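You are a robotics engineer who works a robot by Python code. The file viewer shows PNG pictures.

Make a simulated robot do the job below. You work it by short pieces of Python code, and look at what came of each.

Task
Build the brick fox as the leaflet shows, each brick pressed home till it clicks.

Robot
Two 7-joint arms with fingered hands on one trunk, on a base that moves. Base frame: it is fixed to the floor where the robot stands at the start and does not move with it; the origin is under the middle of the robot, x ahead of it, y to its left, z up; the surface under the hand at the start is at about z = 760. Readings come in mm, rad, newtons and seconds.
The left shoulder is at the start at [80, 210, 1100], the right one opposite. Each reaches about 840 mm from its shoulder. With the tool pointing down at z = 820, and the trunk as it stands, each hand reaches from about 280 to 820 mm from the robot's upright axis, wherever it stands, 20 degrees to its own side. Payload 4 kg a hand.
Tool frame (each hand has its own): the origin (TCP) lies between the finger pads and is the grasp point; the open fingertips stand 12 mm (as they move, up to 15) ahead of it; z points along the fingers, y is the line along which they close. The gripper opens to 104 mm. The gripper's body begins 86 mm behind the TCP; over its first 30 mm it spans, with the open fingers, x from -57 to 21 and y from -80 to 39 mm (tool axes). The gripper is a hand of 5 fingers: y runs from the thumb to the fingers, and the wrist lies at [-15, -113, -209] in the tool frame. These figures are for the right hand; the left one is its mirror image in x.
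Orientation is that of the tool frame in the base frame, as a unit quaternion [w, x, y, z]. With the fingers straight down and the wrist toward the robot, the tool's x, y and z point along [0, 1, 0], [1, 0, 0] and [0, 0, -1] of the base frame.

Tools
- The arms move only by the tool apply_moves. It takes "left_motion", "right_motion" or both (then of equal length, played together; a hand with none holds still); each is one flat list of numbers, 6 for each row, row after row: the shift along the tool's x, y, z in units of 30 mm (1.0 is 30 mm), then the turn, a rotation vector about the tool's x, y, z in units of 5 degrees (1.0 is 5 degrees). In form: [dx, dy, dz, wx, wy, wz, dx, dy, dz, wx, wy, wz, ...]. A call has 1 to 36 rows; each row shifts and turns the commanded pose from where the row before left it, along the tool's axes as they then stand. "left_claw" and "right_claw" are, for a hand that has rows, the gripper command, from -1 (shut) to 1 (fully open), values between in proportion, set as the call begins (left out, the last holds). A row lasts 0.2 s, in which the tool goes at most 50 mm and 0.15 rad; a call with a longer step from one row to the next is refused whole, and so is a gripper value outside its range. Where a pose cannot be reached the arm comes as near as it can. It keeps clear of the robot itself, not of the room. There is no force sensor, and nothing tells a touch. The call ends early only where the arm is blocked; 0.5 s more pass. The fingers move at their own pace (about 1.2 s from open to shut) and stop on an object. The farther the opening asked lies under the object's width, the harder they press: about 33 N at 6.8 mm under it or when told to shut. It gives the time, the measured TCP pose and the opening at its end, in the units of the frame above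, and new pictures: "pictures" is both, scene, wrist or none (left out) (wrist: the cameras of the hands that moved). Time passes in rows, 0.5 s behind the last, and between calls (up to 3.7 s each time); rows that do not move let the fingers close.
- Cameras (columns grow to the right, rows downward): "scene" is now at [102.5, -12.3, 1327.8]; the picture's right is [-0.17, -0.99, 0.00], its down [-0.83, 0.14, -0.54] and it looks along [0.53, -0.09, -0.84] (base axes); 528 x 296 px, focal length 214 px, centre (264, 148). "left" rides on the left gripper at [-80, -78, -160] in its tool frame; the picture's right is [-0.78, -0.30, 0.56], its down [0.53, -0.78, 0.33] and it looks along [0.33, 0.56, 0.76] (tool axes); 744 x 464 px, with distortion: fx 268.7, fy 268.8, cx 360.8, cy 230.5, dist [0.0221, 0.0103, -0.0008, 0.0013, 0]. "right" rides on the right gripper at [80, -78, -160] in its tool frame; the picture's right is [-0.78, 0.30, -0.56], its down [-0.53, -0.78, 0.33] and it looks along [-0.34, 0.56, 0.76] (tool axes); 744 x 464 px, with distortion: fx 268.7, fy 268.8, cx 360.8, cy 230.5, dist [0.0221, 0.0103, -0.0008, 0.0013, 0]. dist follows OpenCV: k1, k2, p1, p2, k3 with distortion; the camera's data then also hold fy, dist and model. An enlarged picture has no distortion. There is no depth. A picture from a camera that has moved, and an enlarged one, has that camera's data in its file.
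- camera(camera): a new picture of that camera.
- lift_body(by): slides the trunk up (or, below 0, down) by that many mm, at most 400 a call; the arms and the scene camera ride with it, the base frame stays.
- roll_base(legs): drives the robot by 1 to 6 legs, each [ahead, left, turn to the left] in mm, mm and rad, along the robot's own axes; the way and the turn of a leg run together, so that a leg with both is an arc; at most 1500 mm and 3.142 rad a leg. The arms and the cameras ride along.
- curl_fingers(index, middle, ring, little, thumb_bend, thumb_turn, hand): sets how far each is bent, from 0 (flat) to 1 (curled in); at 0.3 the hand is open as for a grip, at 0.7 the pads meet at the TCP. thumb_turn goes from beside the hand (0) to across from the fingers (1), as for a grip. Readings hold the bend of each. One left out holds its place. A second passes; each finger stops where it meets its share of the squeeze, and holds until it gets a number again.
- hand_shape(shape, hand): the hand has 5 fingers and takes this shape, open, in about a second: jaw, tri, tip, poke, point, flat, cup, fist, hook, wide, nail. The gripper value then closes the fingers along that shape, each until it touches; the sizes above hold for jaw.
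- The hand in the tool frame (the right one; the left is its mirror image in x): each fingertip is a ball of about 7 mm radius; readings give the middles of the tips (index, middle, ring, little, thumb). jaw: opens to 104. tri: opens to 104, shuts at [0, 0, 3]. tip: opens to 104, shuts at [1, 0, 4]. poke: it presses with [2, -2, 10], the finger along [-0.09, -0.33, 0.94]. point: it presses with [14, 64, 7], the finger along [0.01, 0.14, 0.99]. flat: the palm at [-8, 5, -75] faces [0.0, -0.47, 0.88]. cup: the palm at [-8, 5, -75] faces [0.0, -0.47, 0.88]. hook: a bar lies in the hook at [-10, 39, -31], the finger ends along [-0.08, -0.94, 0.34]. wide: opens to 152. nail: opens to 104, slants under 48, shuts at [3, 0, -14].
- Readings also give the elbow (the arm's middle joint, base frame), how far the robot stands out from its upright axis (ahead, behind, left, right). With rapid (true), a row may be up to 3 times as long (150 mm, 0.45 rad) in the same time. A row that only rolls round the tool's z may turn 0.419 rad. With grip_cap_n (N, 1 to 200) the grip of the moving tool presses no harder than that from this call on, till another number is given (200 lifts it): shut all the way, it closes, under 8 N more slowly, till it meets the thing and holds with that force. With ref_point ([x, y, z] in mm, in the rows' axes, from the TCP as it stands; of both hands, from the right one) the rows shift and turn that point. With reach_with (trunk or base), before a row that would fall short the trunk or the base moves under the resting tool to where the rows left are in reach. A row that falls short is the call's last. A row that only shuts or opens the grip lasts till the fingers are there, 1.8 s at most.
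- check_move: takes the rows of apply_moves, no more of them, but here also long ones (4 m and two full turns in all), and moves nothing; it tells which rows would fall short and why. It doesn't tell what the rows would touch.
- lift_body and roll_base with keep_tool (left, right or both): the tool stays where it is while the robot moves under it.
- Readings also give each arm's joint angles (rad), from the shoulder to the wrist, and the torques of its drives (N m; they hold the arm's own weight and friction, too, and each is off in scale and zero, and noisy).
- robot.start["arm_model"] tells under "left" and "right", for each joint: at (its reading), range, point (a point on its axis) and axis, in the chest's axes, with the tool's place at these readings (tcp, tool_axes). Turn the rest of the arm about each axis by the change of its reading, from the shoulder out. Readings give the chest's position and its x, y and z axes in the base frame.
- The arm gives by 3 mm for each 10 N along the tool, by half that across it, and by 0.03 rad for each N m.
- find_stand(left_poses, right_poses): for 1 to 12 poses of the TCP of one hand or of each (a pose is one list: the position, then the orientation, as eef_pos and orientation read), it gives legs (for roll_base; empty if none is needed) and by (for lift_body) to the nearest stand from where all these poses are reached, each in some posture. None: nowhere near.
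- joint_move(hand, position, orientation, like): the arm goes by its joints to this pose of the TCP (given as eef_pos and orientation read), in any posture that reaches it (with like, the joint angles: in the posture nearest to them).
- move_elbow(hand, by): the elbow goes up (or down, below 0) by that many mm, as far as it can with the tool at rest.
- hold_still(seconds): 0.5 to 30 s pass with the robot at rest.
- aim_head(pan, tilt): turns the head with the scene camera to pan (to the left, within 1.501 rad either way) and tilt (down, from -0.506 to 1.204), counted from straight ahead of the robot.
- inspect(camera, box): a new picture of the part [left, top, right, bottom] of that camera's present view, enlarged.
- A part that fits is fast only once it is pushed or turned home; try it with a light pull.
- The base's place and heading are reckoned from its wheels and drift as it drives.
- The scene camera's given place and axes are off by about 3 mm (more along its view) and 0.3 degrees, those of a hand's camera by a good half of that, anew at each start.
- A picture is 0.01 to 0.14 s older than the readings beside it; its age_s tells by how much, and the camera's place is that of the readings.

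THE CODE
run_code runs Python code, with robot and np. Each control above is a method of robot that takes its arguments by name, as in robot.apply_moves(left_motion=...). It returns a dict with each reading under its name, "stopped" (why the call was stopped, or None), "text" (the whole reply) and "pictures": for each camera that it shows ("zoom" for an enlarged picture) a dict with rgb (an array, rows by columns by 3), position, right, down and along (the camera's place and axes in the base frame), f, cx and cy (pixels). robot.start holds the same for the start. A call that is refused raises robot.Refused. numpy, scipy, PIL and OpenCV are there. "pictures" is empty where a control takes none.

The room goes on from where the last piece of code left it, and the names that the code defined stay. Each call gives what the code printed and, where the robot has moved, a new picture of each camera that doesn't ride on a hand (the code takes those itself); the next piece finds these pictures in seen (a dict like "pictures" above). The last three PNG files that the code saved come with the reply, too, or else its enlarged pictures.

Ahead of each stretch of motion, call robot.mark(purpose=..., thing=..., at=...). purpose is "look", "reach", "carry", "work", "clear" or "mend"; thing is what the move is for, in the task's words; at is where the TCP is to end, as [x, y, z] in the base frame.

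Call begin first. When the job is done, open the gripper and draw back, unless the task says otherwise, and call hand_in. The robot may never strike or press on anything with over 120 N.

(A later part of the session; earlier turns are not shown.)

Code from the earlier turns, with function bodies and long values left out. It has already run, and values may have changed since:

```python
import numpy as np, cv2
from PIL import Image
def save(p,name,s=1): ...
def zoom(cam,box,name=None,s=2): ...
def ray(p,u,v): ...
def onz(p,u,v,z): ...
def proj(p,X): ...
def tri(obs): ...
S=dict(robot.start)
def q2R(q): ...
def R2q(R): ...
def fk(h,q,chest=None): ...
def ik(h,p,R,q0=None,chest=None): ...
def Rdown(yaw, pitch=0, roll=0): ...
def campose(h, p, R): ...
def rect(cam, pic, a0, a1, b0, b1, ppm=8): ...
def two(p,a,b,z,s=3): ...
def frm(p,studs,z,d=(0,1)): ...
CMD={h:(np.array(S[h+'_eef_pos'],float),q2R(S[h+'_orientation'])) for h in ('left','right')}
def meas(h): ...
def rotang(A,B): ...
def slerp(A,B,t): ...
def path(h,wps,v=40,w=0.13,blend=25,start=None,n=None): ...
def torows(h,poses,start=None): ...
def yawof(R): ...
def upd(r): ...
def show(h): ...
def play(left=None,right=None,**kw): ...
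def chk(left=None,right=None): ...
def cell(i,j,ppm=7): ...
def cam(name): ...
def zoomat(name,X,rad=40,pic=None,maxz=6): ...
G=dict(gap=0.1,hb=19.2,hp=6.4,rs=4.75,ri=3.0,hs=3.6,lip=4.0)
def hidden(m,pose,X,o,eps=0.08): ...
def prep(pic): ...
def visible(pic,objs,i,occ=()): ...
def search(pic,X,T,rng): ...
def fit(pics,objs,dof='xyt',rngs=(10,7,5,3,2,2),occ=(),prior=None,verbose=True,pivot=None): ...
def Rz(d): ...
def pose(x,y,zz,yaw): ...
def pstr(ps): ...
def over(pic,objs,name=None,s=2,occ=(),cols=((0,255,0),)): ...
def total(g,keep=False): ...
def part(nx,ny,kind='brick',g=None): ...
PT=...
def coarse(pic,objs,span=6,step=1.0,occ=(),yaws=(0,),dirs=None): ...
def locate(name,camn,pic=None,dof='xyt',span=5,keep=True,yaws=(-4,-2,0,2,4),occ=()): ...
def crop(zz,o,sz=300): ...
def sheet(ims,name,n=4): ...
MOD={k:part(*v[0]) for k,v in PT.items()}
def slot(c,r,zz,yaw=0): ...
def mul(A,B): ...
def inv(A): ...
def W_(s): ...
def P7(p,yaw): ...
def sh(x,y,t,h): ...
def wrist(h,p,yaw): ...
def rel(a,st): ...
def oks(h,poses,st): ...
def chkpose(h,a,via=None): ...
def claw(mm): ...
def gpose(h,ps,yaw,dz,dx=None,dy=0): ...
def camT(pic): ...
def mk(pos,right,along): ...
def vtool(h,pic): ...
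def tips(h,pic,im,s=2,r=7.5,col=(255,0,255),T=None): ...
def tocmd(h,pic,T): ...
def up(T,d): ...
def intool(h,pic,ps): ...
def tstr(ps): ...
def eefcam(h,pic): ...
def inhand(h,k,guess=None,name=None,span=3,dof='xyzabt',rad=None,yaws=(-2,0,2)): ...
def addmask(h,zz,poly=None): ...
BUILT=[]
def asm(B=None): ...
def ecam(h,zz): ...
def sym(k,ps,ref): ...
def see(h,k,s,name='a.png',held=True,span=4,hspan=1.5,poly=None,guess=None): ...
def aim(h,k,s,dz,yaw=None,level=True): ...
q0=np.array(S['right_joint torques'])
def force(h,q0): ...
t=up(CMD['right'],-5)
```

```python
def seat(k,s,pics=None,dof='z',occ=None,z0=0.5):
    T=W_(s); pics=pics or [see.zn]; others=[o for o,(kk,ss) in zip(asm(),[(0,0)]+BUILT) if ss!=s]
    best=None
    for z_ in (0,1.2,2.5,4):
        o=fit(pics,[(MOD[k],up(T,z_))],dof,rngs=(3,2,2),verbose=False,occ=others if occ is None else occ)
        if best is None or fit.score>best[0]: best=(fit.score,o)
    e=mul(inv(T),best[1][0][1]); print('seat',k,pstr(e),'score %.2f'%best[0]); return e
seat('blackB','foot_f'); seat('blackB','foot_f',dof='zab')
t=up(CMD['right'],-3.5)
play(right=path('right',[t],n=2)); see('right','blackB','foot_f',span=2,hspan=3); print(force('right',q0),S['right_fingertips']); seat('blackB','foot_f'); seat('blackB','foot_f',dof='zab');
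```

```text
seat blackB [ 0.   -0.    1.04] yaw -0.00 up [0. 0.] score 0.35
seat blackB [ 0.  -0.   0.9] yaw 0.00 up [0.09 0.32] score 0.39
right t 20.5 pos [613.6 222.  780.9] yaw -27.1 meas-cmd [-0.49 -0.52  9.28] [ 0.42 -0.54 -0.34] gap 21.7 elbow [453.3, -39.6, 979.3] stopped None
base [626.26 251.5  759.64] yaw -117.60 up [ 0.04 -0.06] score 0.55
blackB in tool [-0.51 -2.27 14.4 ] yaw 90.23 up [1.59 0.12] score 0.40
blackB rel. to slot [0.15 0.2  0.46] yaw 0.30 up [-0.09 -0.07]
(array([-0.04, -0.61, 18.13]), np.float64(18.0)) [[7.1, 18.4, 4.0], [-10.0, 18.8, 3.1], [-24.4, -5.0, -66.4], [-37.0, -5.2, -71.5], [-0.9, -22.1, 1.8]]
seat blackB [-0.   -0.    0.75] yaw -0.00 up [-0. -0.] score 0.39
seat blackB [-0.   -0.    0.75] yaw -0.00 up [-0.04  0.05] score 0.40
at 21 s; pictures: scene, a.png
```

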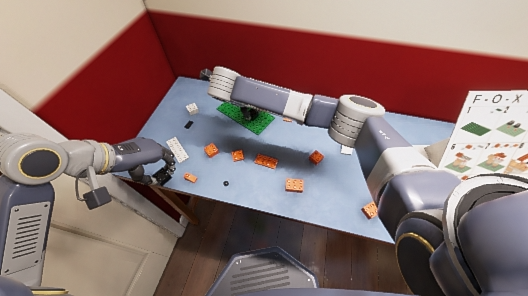

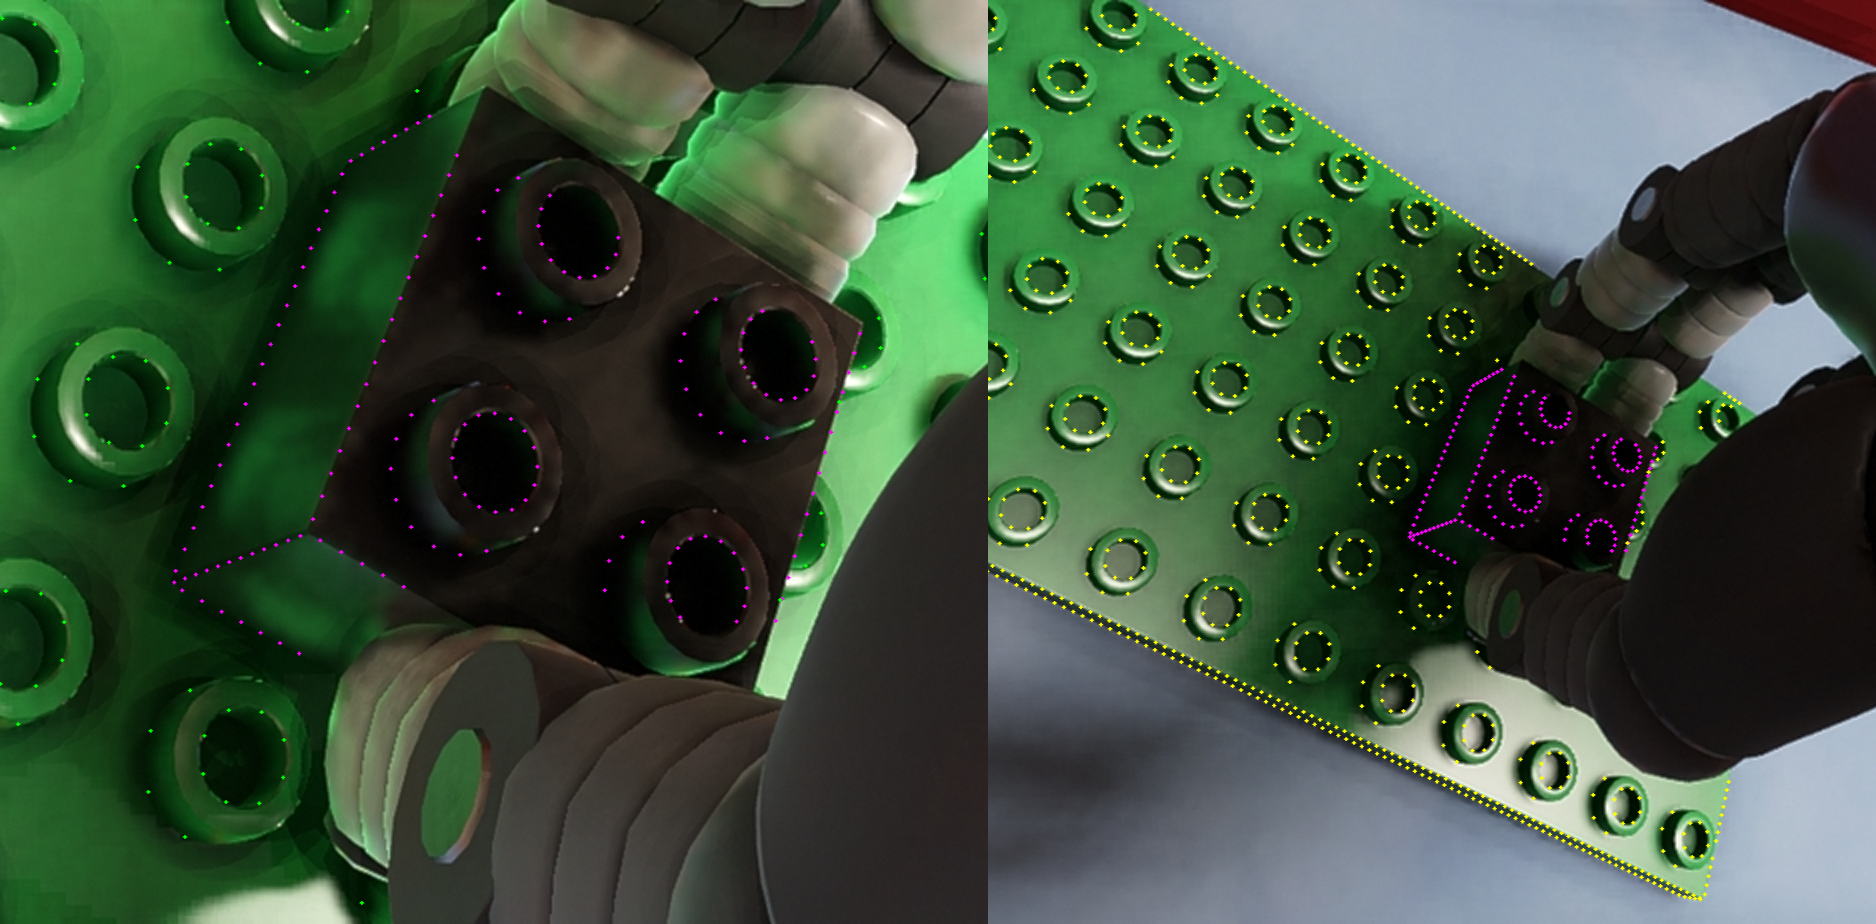

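```python
def side(camn,k,s,name,rad=25,dof='z',span=5):
    T=W_(s); pp=cam(camn); zz=zoomat(camn,T[0]+[0,0,MOD[k]['h']/2],rad,pp)
    A=asm(); occ=[(MOD[k],T)] if (k,s) not in BUILT else []
    A=coarse(zz,A,span,0.5,occ=occ); A=fit(zz,A,'xyt',rngs=(4,3,2,2),occ=occ,verbose=False); sc_=fit.score
    keep=PT['base'][1]; PT['base'][1]=A[0][1]; print(camn,'base',pstr(A[0][1]),'%.2f'%sc_); e=seat(k,s,[zz],dof); T=W_(s); PT['base'][1]=keep
    o=[(MOD[k],mul(T,e))]
    uv=proj(zz,T[0]+[0,0,MOD[k]['h']/2])[0]; w=int(rad*1.3*zz['f']/np.linalg.norm(T[0]-zz['position'])); s_=max(2,int(round(400/w)))
    a=over(zz,[],s=s_); b=over(zz,o+[x for x,(kk,ss) in zip(A,[(0,0)]+BUILT) if ss!=s],s=s_,cols=[(255,0,255)]+[(255,255,0)]*30)
    sl=np.s_[max(0,int(uv[1]-w)*s_):int(uv[1]+w)*s_,max(0,int(uv[0]-w)*s_):int(uv[0]+w)*s_]
    Image.fromarray(np.hstack([a[sl],b[sl]])).save(name); return e
side('left','blackB','foot_f','a.png',30); side('scene','blackB','foot_f','b.png',30);
```

```text
left base [625.08 253.22 759.64] yaw -117.39 up [ 0.04 -0.06] 0.50
seat blackB [-0.   -0.    0.64] yaw -0.00 up [-0. -0.] score 0.30
scene base [625.98 253.91 759.64] yaw -117.43 up [ 0.04 -0.06] 0.40
seat blackB [-0.   -0.    0.52] yaw -0.00 up [-0. -0.] score 0.41
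at 21 s; pictures: a.png, b.png
```

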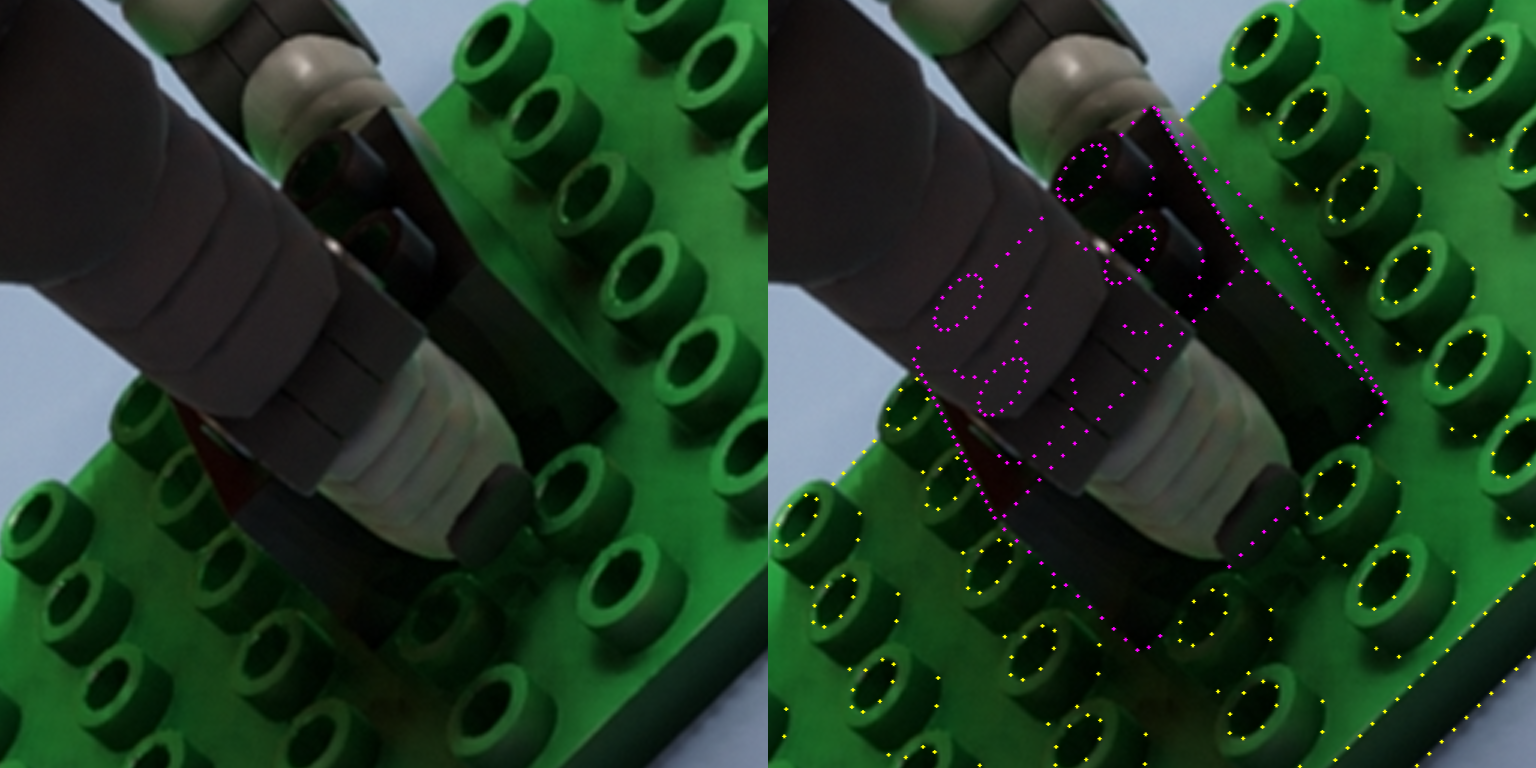

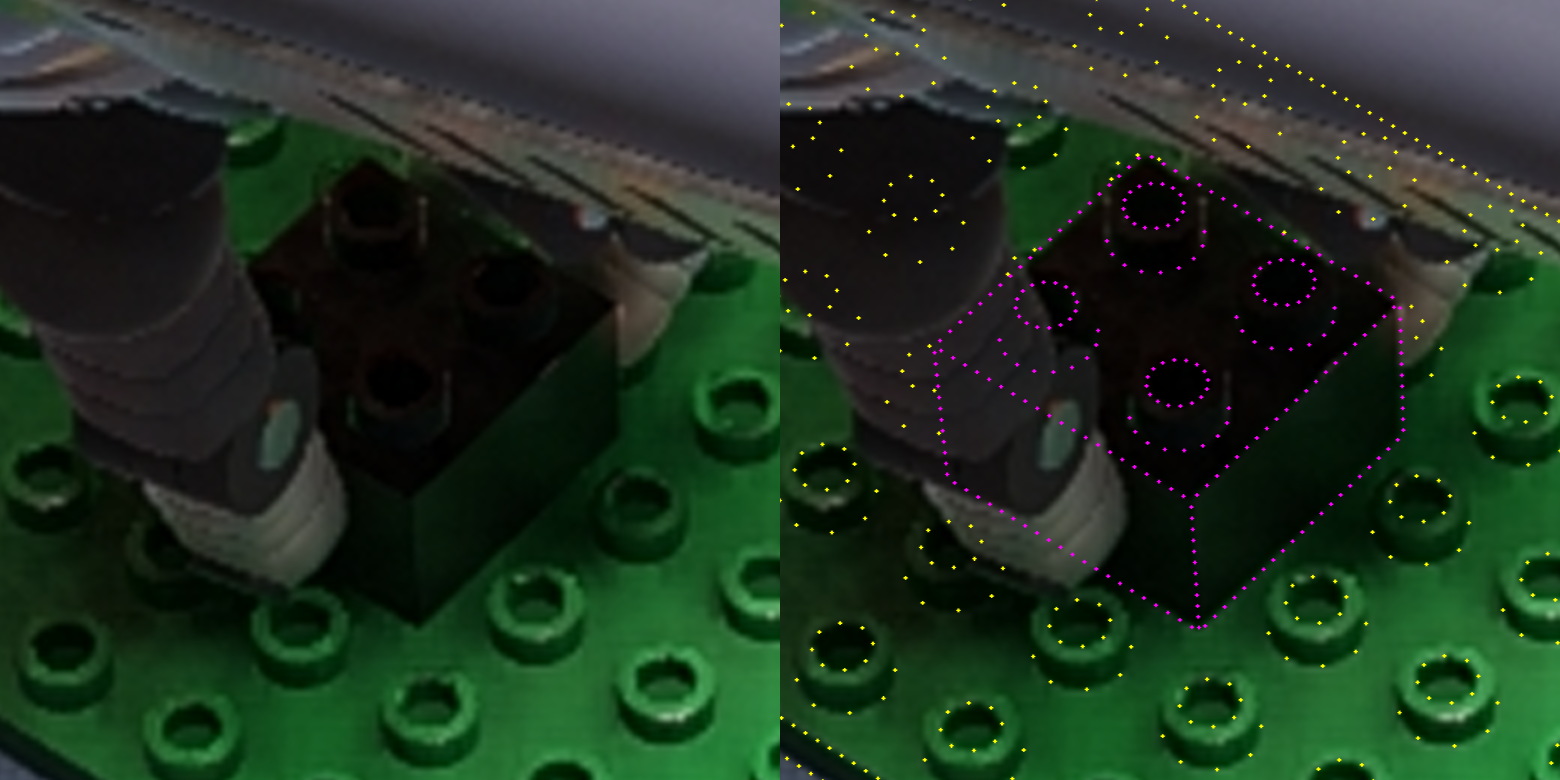

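```python
robot.mark(purpose='work',thing='black 2x2 brick, front foot',at=[float(x) for x in up(CMD['right'],8)[0]])
play(right=path('right',[up(CMD['right'],8)],n=1)); see('right','blackB','foot_f',span=2,hspan=1,name=None); seat('blackB','foot_f'); print(force('right',q0))
play(right=path('right',[up(CMD['right'],25)],n=3),right_claw=claw(42))
E0=meas('right')
see('right','blackB','foot_f',span=2,hspan=2,guess=up(W_('foot_f'),0.5)); seat('blackB','foot_f');
```

```text
right t 21.0 pos [613.6 222.  781.2] yaw -27.0 meas-cmd [-0.49 -0.52  1.58] [ 0.21  0.01 -0.24] gap 21.7 elbow [454.4, -38.2, 980.8] stopped None
base [626.24 251.53 759.64] yaw -117.53 up [ 0.19 -0.03] score 0.55
blackB in tool [-0.35 -2.21 14.72] yaw 90.31 up [ 1.08 -0.17] score 0.40
blackB rel. to slot [0.13 0.15 0.41] yaw 0.25 up [ 0.09 -0.08]
seat blackB [ 0.   -0.    0.76] yaw -0.00 up [0. 0.] score 0.39
(array([ 0.56, -0.12,  3.09]), np.float64(3.5))
right t 22.1 pos [613.2 223.1 805. ] yaw -27.1 meas-cmd [-0.89  0.58  0.38] [ 0.25  0.16 -0.34] gap 41.1 elbow [458.5, -40.2, 990.7] stopped None
base [623.89 249.89 761.25] yaw -116.54 up [ 0.1  -0.06] score 0.52
blackB in tool [-1.3  -2.11 36.43] yaw 179.99 up [ 1.91 -0.59] score 0.19
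blackB rel. to slot [-2.67  0.    0.93] yaw -0.51 up [-0.85 -0.27]
seat blackB [-0.   -0.    0.75] yaw -0.00 up [-0.  0.] score 0.42
at 22 s; pictures: scene, a.png
```

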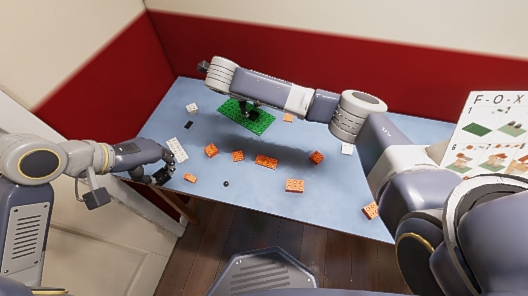

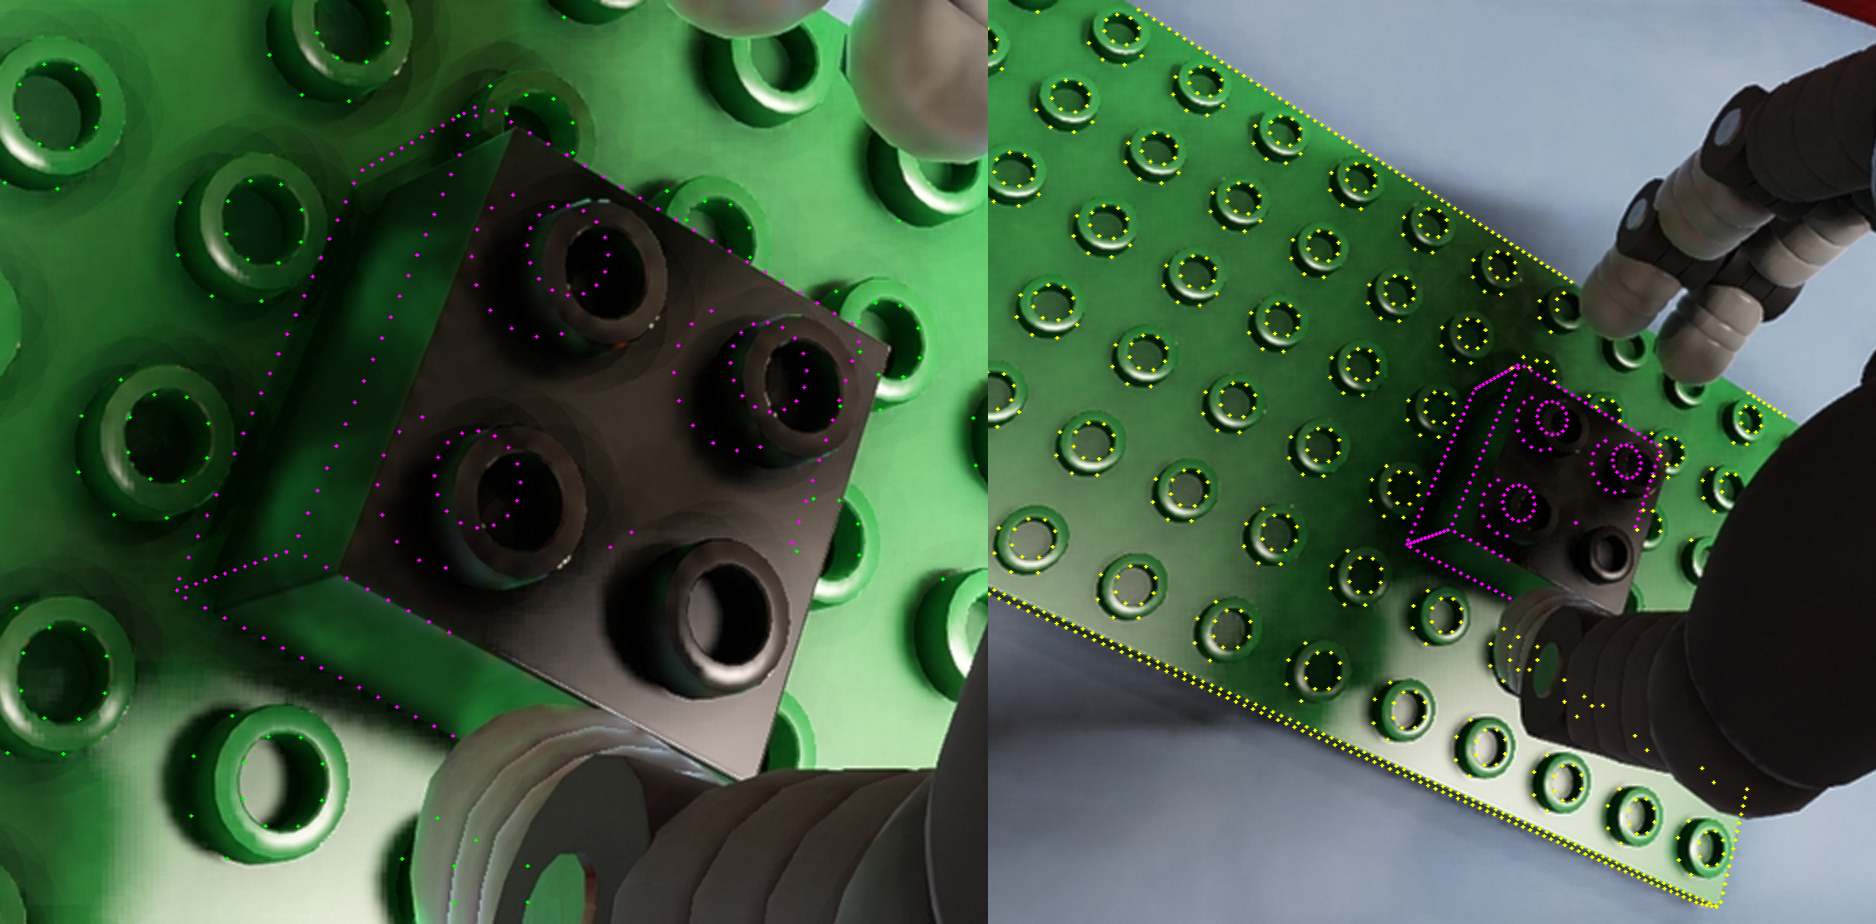

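```python
def topaim(h,s,k,dz,off=(0,0),yaw=None,tipz=11.0,stud=True):
    """commanded pose that has the fingertips' undersides dz over the part's top when seated"""
    T=W_(s); E=meas(h); c,C=CMD[h]; P=T[0]+T[1]@[off[0],off[1],MOD[k]['h']+(G['hs'] if stud else 0)+tipz+dz]
    R=Rdown(yawof(E[1]) if yaw is None else yaw)
    return (c+P-E[0],R@E[1].T@C)
t=topaim('right','foot_f','blackB',3.0); print(t[0]-CMD['right'][0])
robot.mark(purpose='work',thing='black 2x2 brick, front foot',at=[float(x) for x in up(t,-12)[0]])
play(right=[t]*3,right_claw=-1); q0=np.array(S['right_joint torques']); print(S['right_fingertips'])
play(right=path('right',[up(t,-12)],n=4)); print(force('right',q0),S['right_fingertips'])
see('right','blackB','foot_f',span=2,hspan=1,guess=up(W_('foot_f'),0.5)); seat('blackB','foot_f'); side('left','blackB','foot_f','b.png',30);
```

```text
[-3.53 -1.89  0.04]
right t 23.2 pos [609.9 221.4 805.8] yaw -27.0 meas-cmd [-0.65  0.77  1.13] [ 0.24 -0.26 -0.25] gap 11.5 elbow [457.5, -40.4, 992.3] stopped None
[[9.2, 8.4, 6.0], [-8.7, 13.1, 4.2], [-24.9, -6.6, -55.1], [-36.4, -7.9, -61.4], [-0.3, -15.9, 2.9]]
right t 24.7 pos [610.7 222.  798.8] yaw -27.0 meas-cmd [0.15 1.37 6.13] [ 0.3  -0.35 -0.25] gap 0.0 elbow [458.0, -38.3, 989.8] stopped None
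(array([-0.8 , -1.95,  8.68]), np.float64(7.9)) [[7.9, 0.4, 3.1], [-9.4, 1.6, 1.6], [-24.9, -6.6, -61.5], [-36.1, -8.2, -67.0], [-0.4, -1.0, 0.6]]
base [624.54 250.93 761.51] yaw -116.39 up [ 0.09 -0.08] score 0.52
blackB in tool [-0.08 -0.85 29.74] yaw 179.30 up [1.17 1.33] score 0.28
blackB rel. to slot [-0.01 -0.18  1.16] yaw 0.12 up [-0.92  0.78]
seat blackB [-0.   -0.    0.22] yaw -0.00 up [-0.  0.] score 0.16
left base [617.95 253.84 761.51] yaw -116.26 up [ 0.09 -0.08] 0.34
seat blackB [-0.   -0.    0.49] yaw -0.00 up [-0.  0.] score 0.19
at 25 s; pictures: scene, a.png, b.png
```

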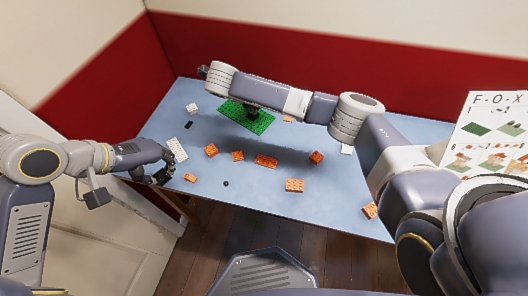

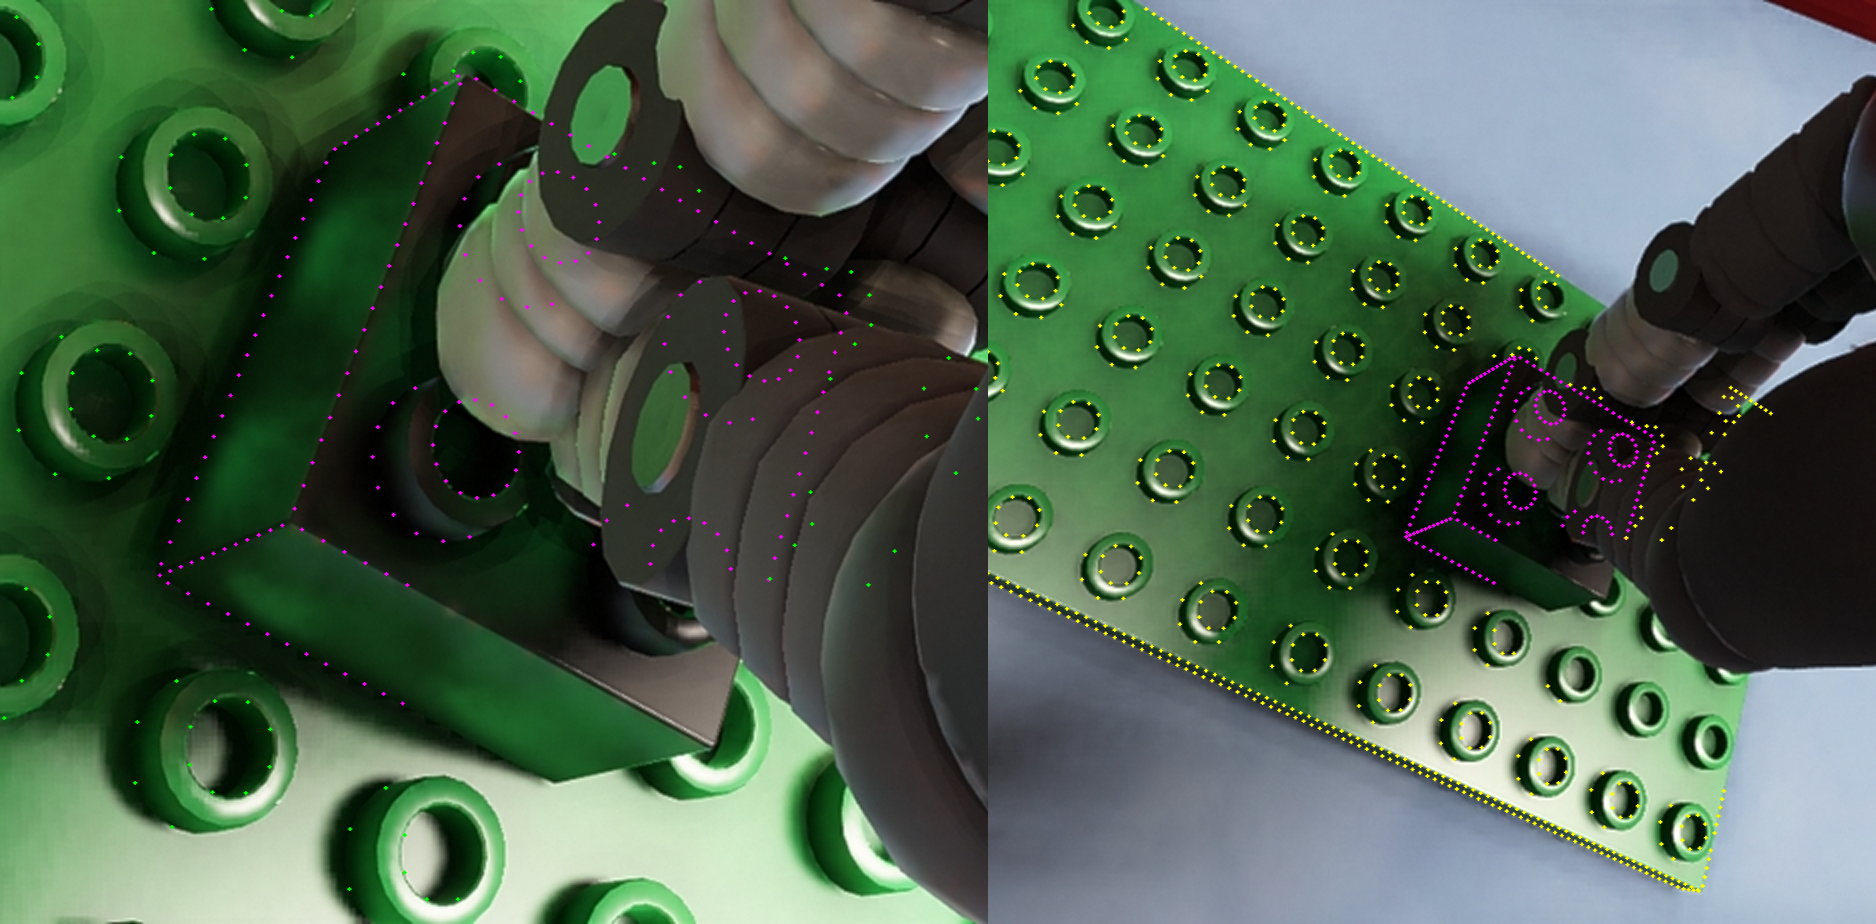

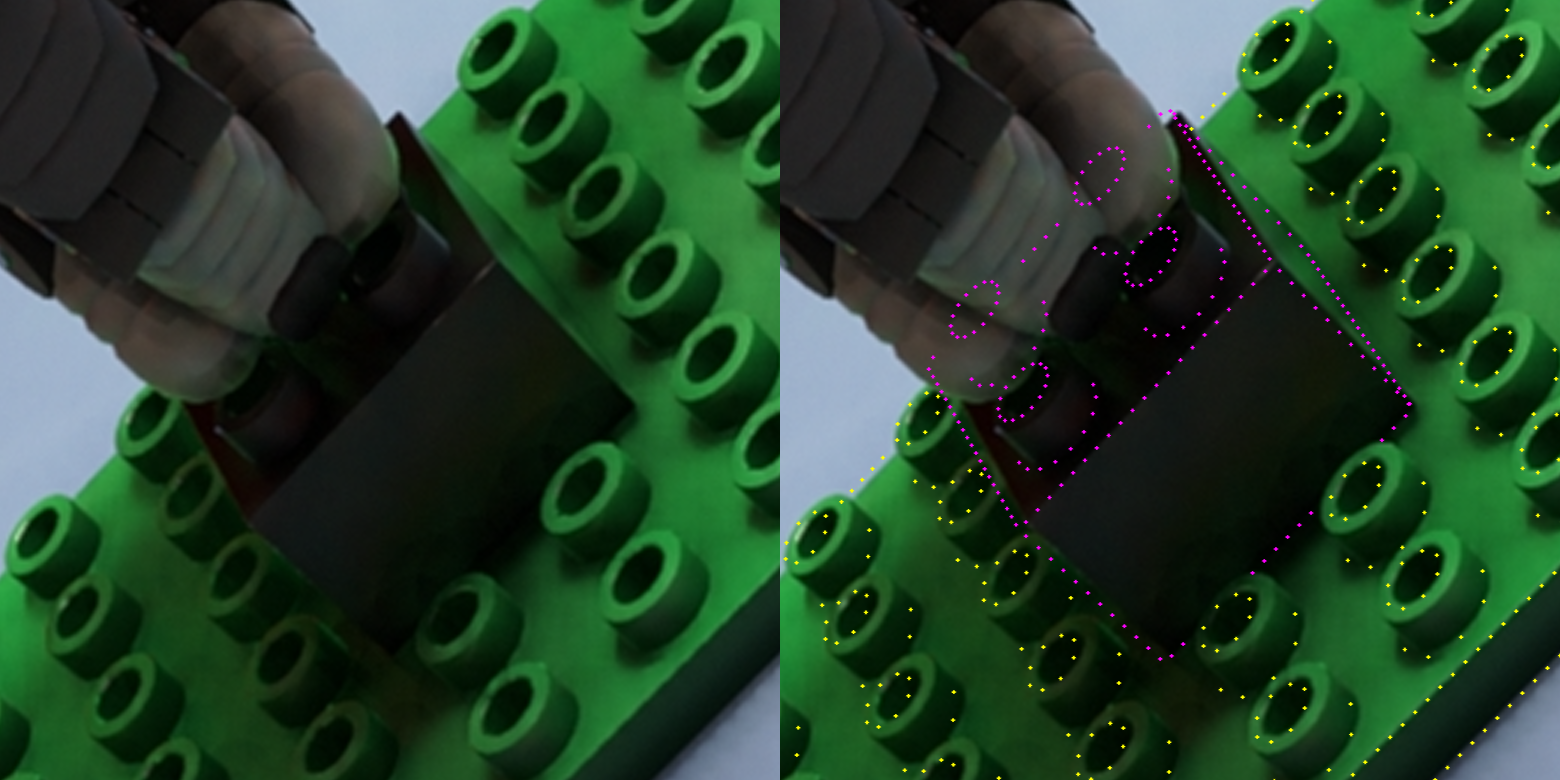

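```python
play(right=path('right',[up(CMD['right'],-9)],n=3)); print(force('right',q0),S['right_fingertips'])
POLY_SHUT=np.array([(338,268),(345,250),(351,231),(371,208),(428,183),(457,179),(630,298),(744,322),(744,464),(525,464),(528,440),(454,339),(400,335),(372,322),(356,297),(345,286)],float)
def side(camn,k,s,name,rad=25,dof='z',span=6):
    T=W_(s); pp=cam(camn); zz=zoomat(camn,T[0]+[0,0,MOD[k]['h']/2],rad,pp)
    keep=PT['base'][1]; A=asm(pose(keep[0][0],keep[0][1],760,np.degrees(np.arctan2(keep[1][1,0],keep[1][0,0])))); occ=[(MOD[k],T)] if (k,s) not in BUILT else []
    A=coarse(zz,A,span,0.5,occ=occ); A=fit(zz,A,'xyzt',rngs=(4,3,2,2),occ=occ,verbose=False); sc_=fit.score
    PT['base'][1]=A[0][1]; print(camn,'base',pstr(A[0][1]),'%.2f'%sc_); e=seat(k,s,[zz],dof); T=W_(s); PT['base'][1]=keep
    o=[(MOD[k],mul(T,e))]
    uv=proj(zz,T[0]+[0,0,MOD[k]['h']/2])[0]; w=int(rad*1.3*zz['f']/np.linalg.norm(T[0]-zz['position'])); s_=max(2,int(round(400/w)))
    a=over(zz,[],s=s_); b=over(zz,o+[x for x,(kk,ss) in zip(A,[(0,0)]+BUILT) if ss!=s],s=s_,cols=[(255,0,255)]+[(255,255,0)]*30)
    sl=np.s_[max(0,int(uv[1]-w)*s_):int(uv[1]+w)*s_,max(0,int(uv[0]-w)*s_):int(uv[0]+w)*s_]
    if name: Image.fromarray(np.hstack([a[sl],b[sl]])).save(name)
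    return e
see('right','blackB','foot_f',span=2,hspan=1,guess=up(W_('foot_f'),0.5),poly=POLY_SHUT); seat('blackB','foot_f'); side('left','blackB','foot_f','b.png',30); side('scene','blackB','foot_f',None,30);
```

```text
right t 25.8 pos [611.  221.7 798.7] yaw -27.0 meas-cmd [ 0.45  1.07 15.03] [ 0.16 -0.57 -0.25] gap 0.0 elbow [456.4, -36.6, 989.9] stopped None
(array([-1.95, -2.7 , 26.4 ]), np.float64(24.7)) [[8.2, -1.3, 3.0], [-9.4, 1.6, 1.6], [-24.7, -5.8, -59.4], [-37.0, -6.7, -65.5], [-1.0, -1.7, 1.0]]
base [624.51 249.98 761.48] yaw -116.52 up [0.11 0.04] score 0.56
blackB in tool [-1.05 -0.62 31.29] yaw 179.50 up [0.66 0.54] score 0.39
blackB rel. to slot [ 0.25  0.28 -0.52] yaw 0.04 up [-0.33 -0.23]
seat blackB [-0.    0.   -0.16] yaw -0.00 up [-0.  0.] score 0.34
left base [621.83 251.65 759.49] yaw -116.28 up [0. 0.] 0.54
seat blackB [0.   0.   0.17] yaw -0.00 up [0. 0.] score 0.35
scene base [626.33 252.4  756.61] yaw -116.31 up [0. 0.] 0.53
seat blackB [0.  0.  0.1] yaw -0.00 up [0. 0.] score 0.41
at 26 s; pictures: scene, a.png, b.png
```

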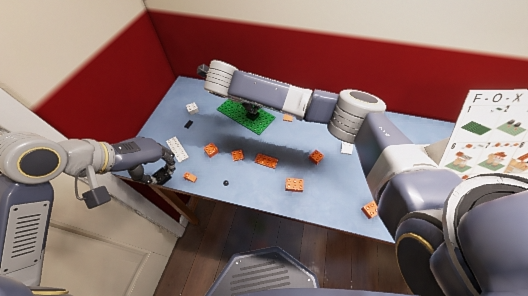

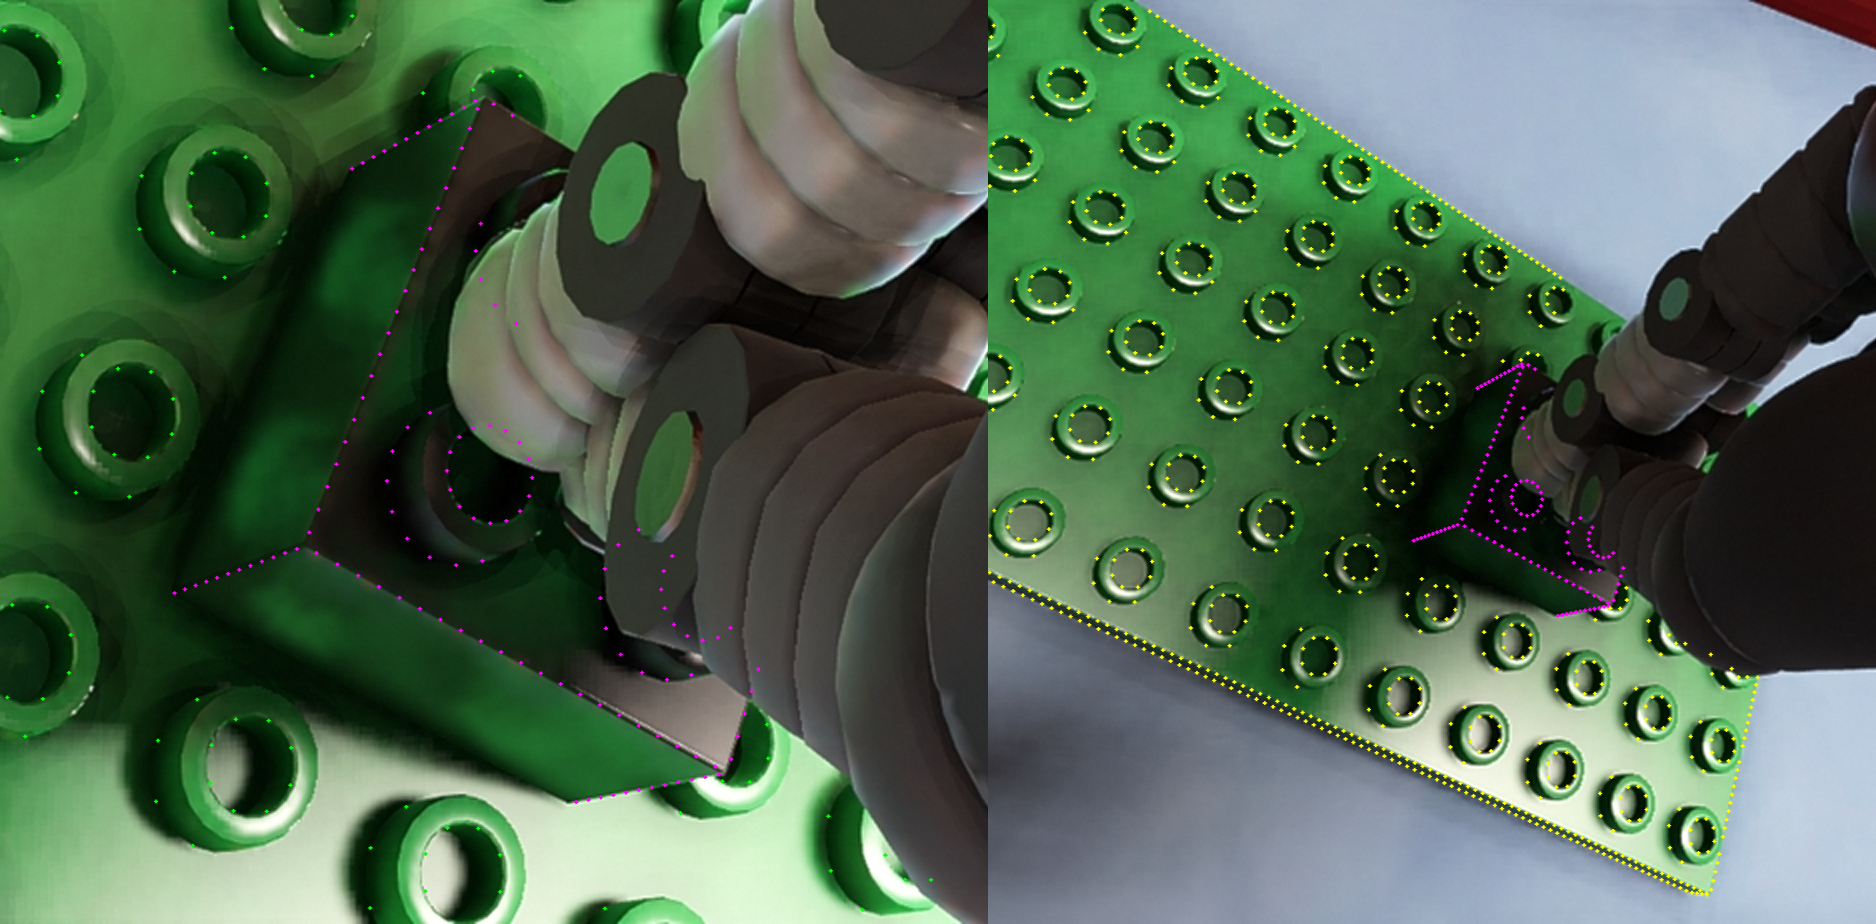

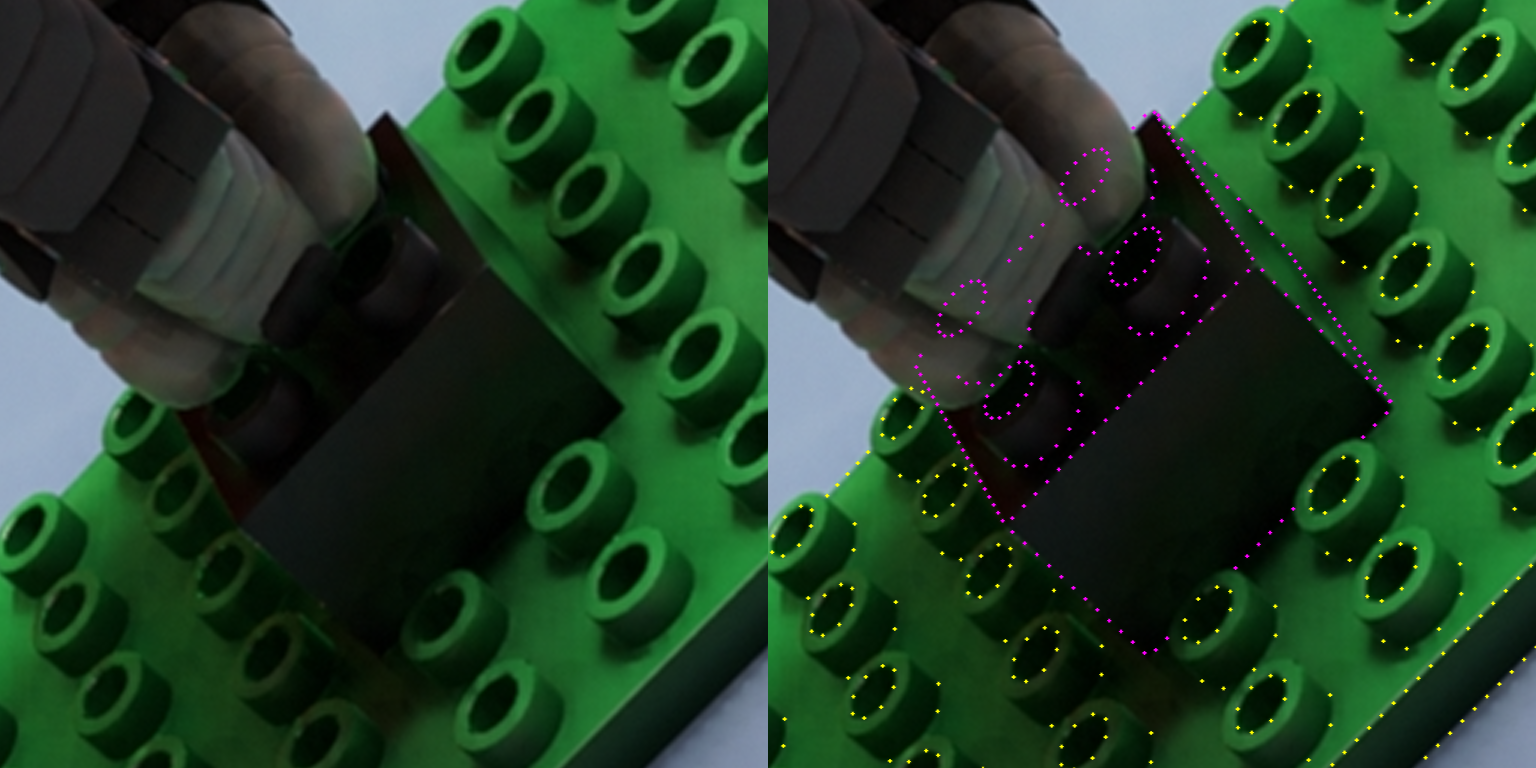

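```python
BUILT.append(('blackB','foot_f'))
zz=zoomat('left',meas('right')[0]+[0,0,35],75); im=over(zz,[])
E=meas('right')
def dots(zz,im,T,pts,col,s=2):
    for u,v in proj(zz,T[0]+np.array(pts,float)@T[1].T): cv2.circle(im,(int(u*s),int(v*s)),4,col,-1)
dots(zz,im,E,S['right_fingertips'],(255,0,255))
dots(zz,im,E,[[-28,y,z_] for y in(0,20,40) for z_ in(-10,-20,-30,-40)],(255,255,0))
Image.fromarray(im).save('a.png')
zz=zoomat('scene',meas('right')[0]+[0,0,25],70); im=over(zz,[],s=3); dots(zz,im,E,S['right_fingertips'],(255,0,255),3); dots(zz,im,E,[[-43,y,z_] for y in(0,20,40) for z_ in(-10,-20,-30,-40)],(255,255,0),3); Image.fromarray(im).save('b.png')
```

```text
at 26 s; pictures: a.png, b.png
```

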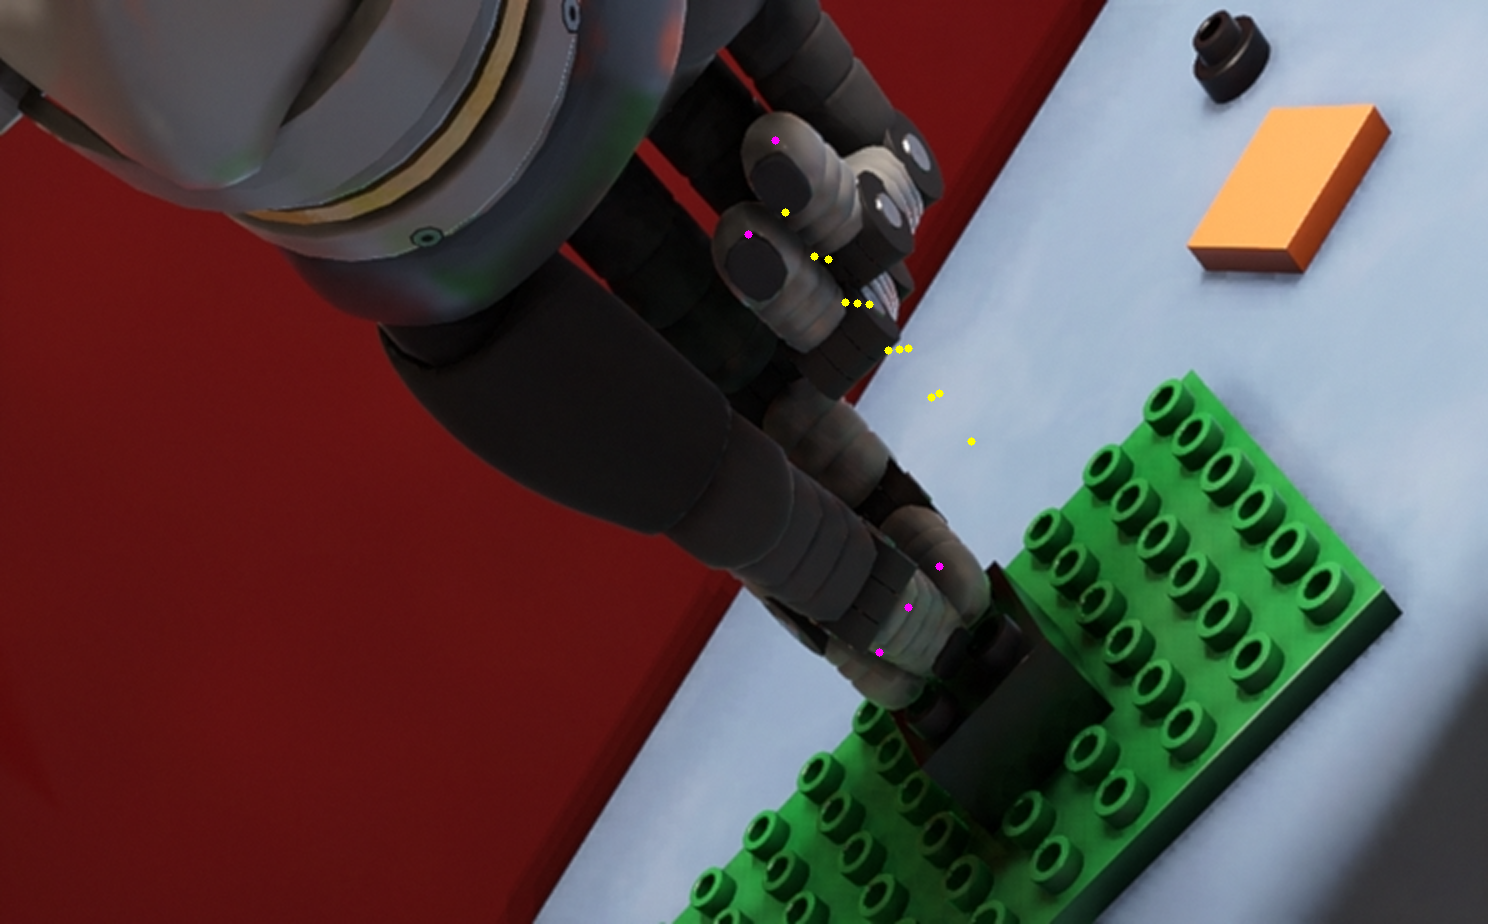

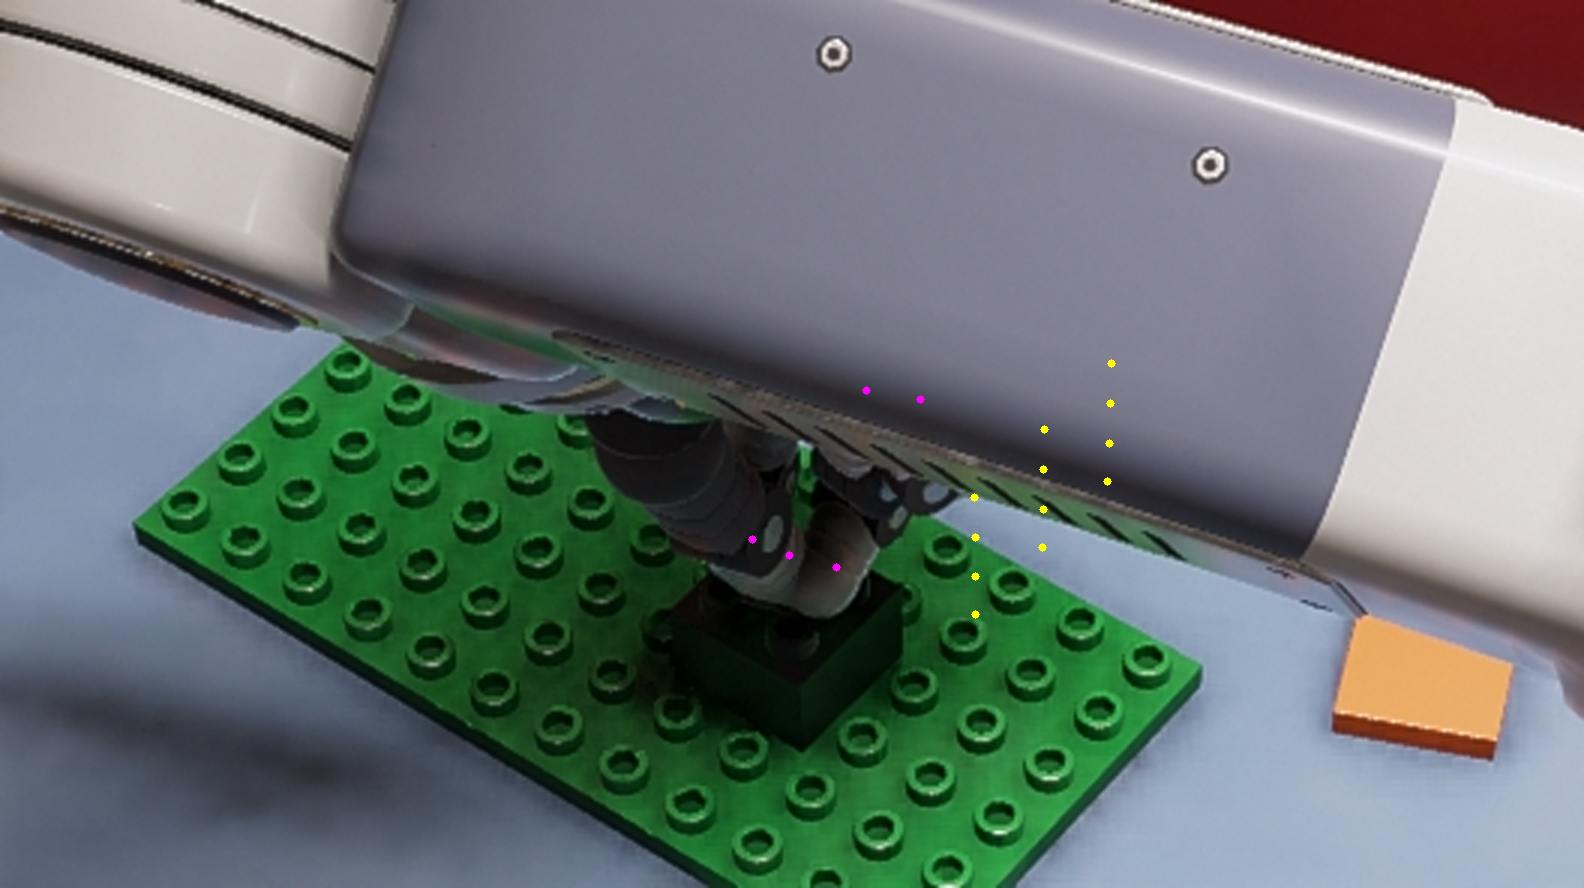

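```python
def cmdpose(h,T):
    return T
def hoverfor(h,k,yaw,dz=48,dx=0):
    return gpose(h,PT[k][1],yaw,dz,dx=dx)
def gyaw(k,near,step=90,off=0):
    R=PT[k][1][1]; y=np.degrees(np.arctan2(R[1,0],R[0,0]))+off; return y+step*np.round((near-y)/step)
def byaw(): R=PT['base'][1][1]; return np.degrees(np.arctan2(R[1,0],R[0,0]))
def delay(h,pp,n): return [CMD[h]]*n+pp
PT['base'][1]=pose(623.5,251.5,760,-116.4)
tr=hoverfor('right','orangeB',gyaw('orangeB',-30)); print(yawof(tr[1]))
pr_=path('right',[up(CMD['right'],55),up(tr,25),tr],v=38,blend=20)
tl=aim('left','blackA','foot_r',10,yaw=byaw()+90)
pl_=delay('left',path('left',[up(tl,45),tl],v=36,blend=22),4)
r=chk(left=pl_,right=pr_)
if 'short' not in r['text']:
    robot.mark(purpose='carry',thing='black 2x2 brick, rear foot',at=[float(x) for x in tl[0]])
    play(left=pl_,right=pr_,right_claw=claw(48)); see('left','blackA','foot_r')
```

```text
-35.63599295603083
every row is in reach
left fingertips at the last pose, as now bent (base frame): [[655.0, 266.0, 788.0], [663.0, 281.0, 788.0], [648.0, 307.0, 857.0], [653.0, 318.0, 862.0], [623.0, 290.0, 789.0]]
right fingertips at the last pose, as now bent (base frame): [[486.0, 9.0, 805.0], [478.0, -6.0, 806.0], [463.0, -15.0, 867.0], [455.0, -24.0, 873.0], [480.0, 2.0, 807.0]]
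left t 30.3 pos [642.9 279.4 789.9] yaw -26.4 meas-cmd [ 0.44 -1.69 -2.55] [ 0.16  0.02 -0.18] gap 20.4 elbow [262.5, 443.1, 958.0] stopped None
right t 30.3 pos [484.9   1.6 808.7] yaw -35.6 meas-cmd [1.27 0.43 0.7 ] [ 0.05  0.41 -0.  ] gap 46.8 elbow [451.0, -231.0, 1092.2] stopped None
base [628.3  247.43 760.53] yaw -115.60 up [-1.1   0.43] score 0.32
blackA in tool [-1.18 -2.64 15.34] yaw -91.61 up [-0.41  0.82] score 0.52
blackA rel. to slot [-1.88 -2.8   7.61] yaw 0.81 up [-0.16  1.21]
at 30 s; pictures: scene, a.png
```

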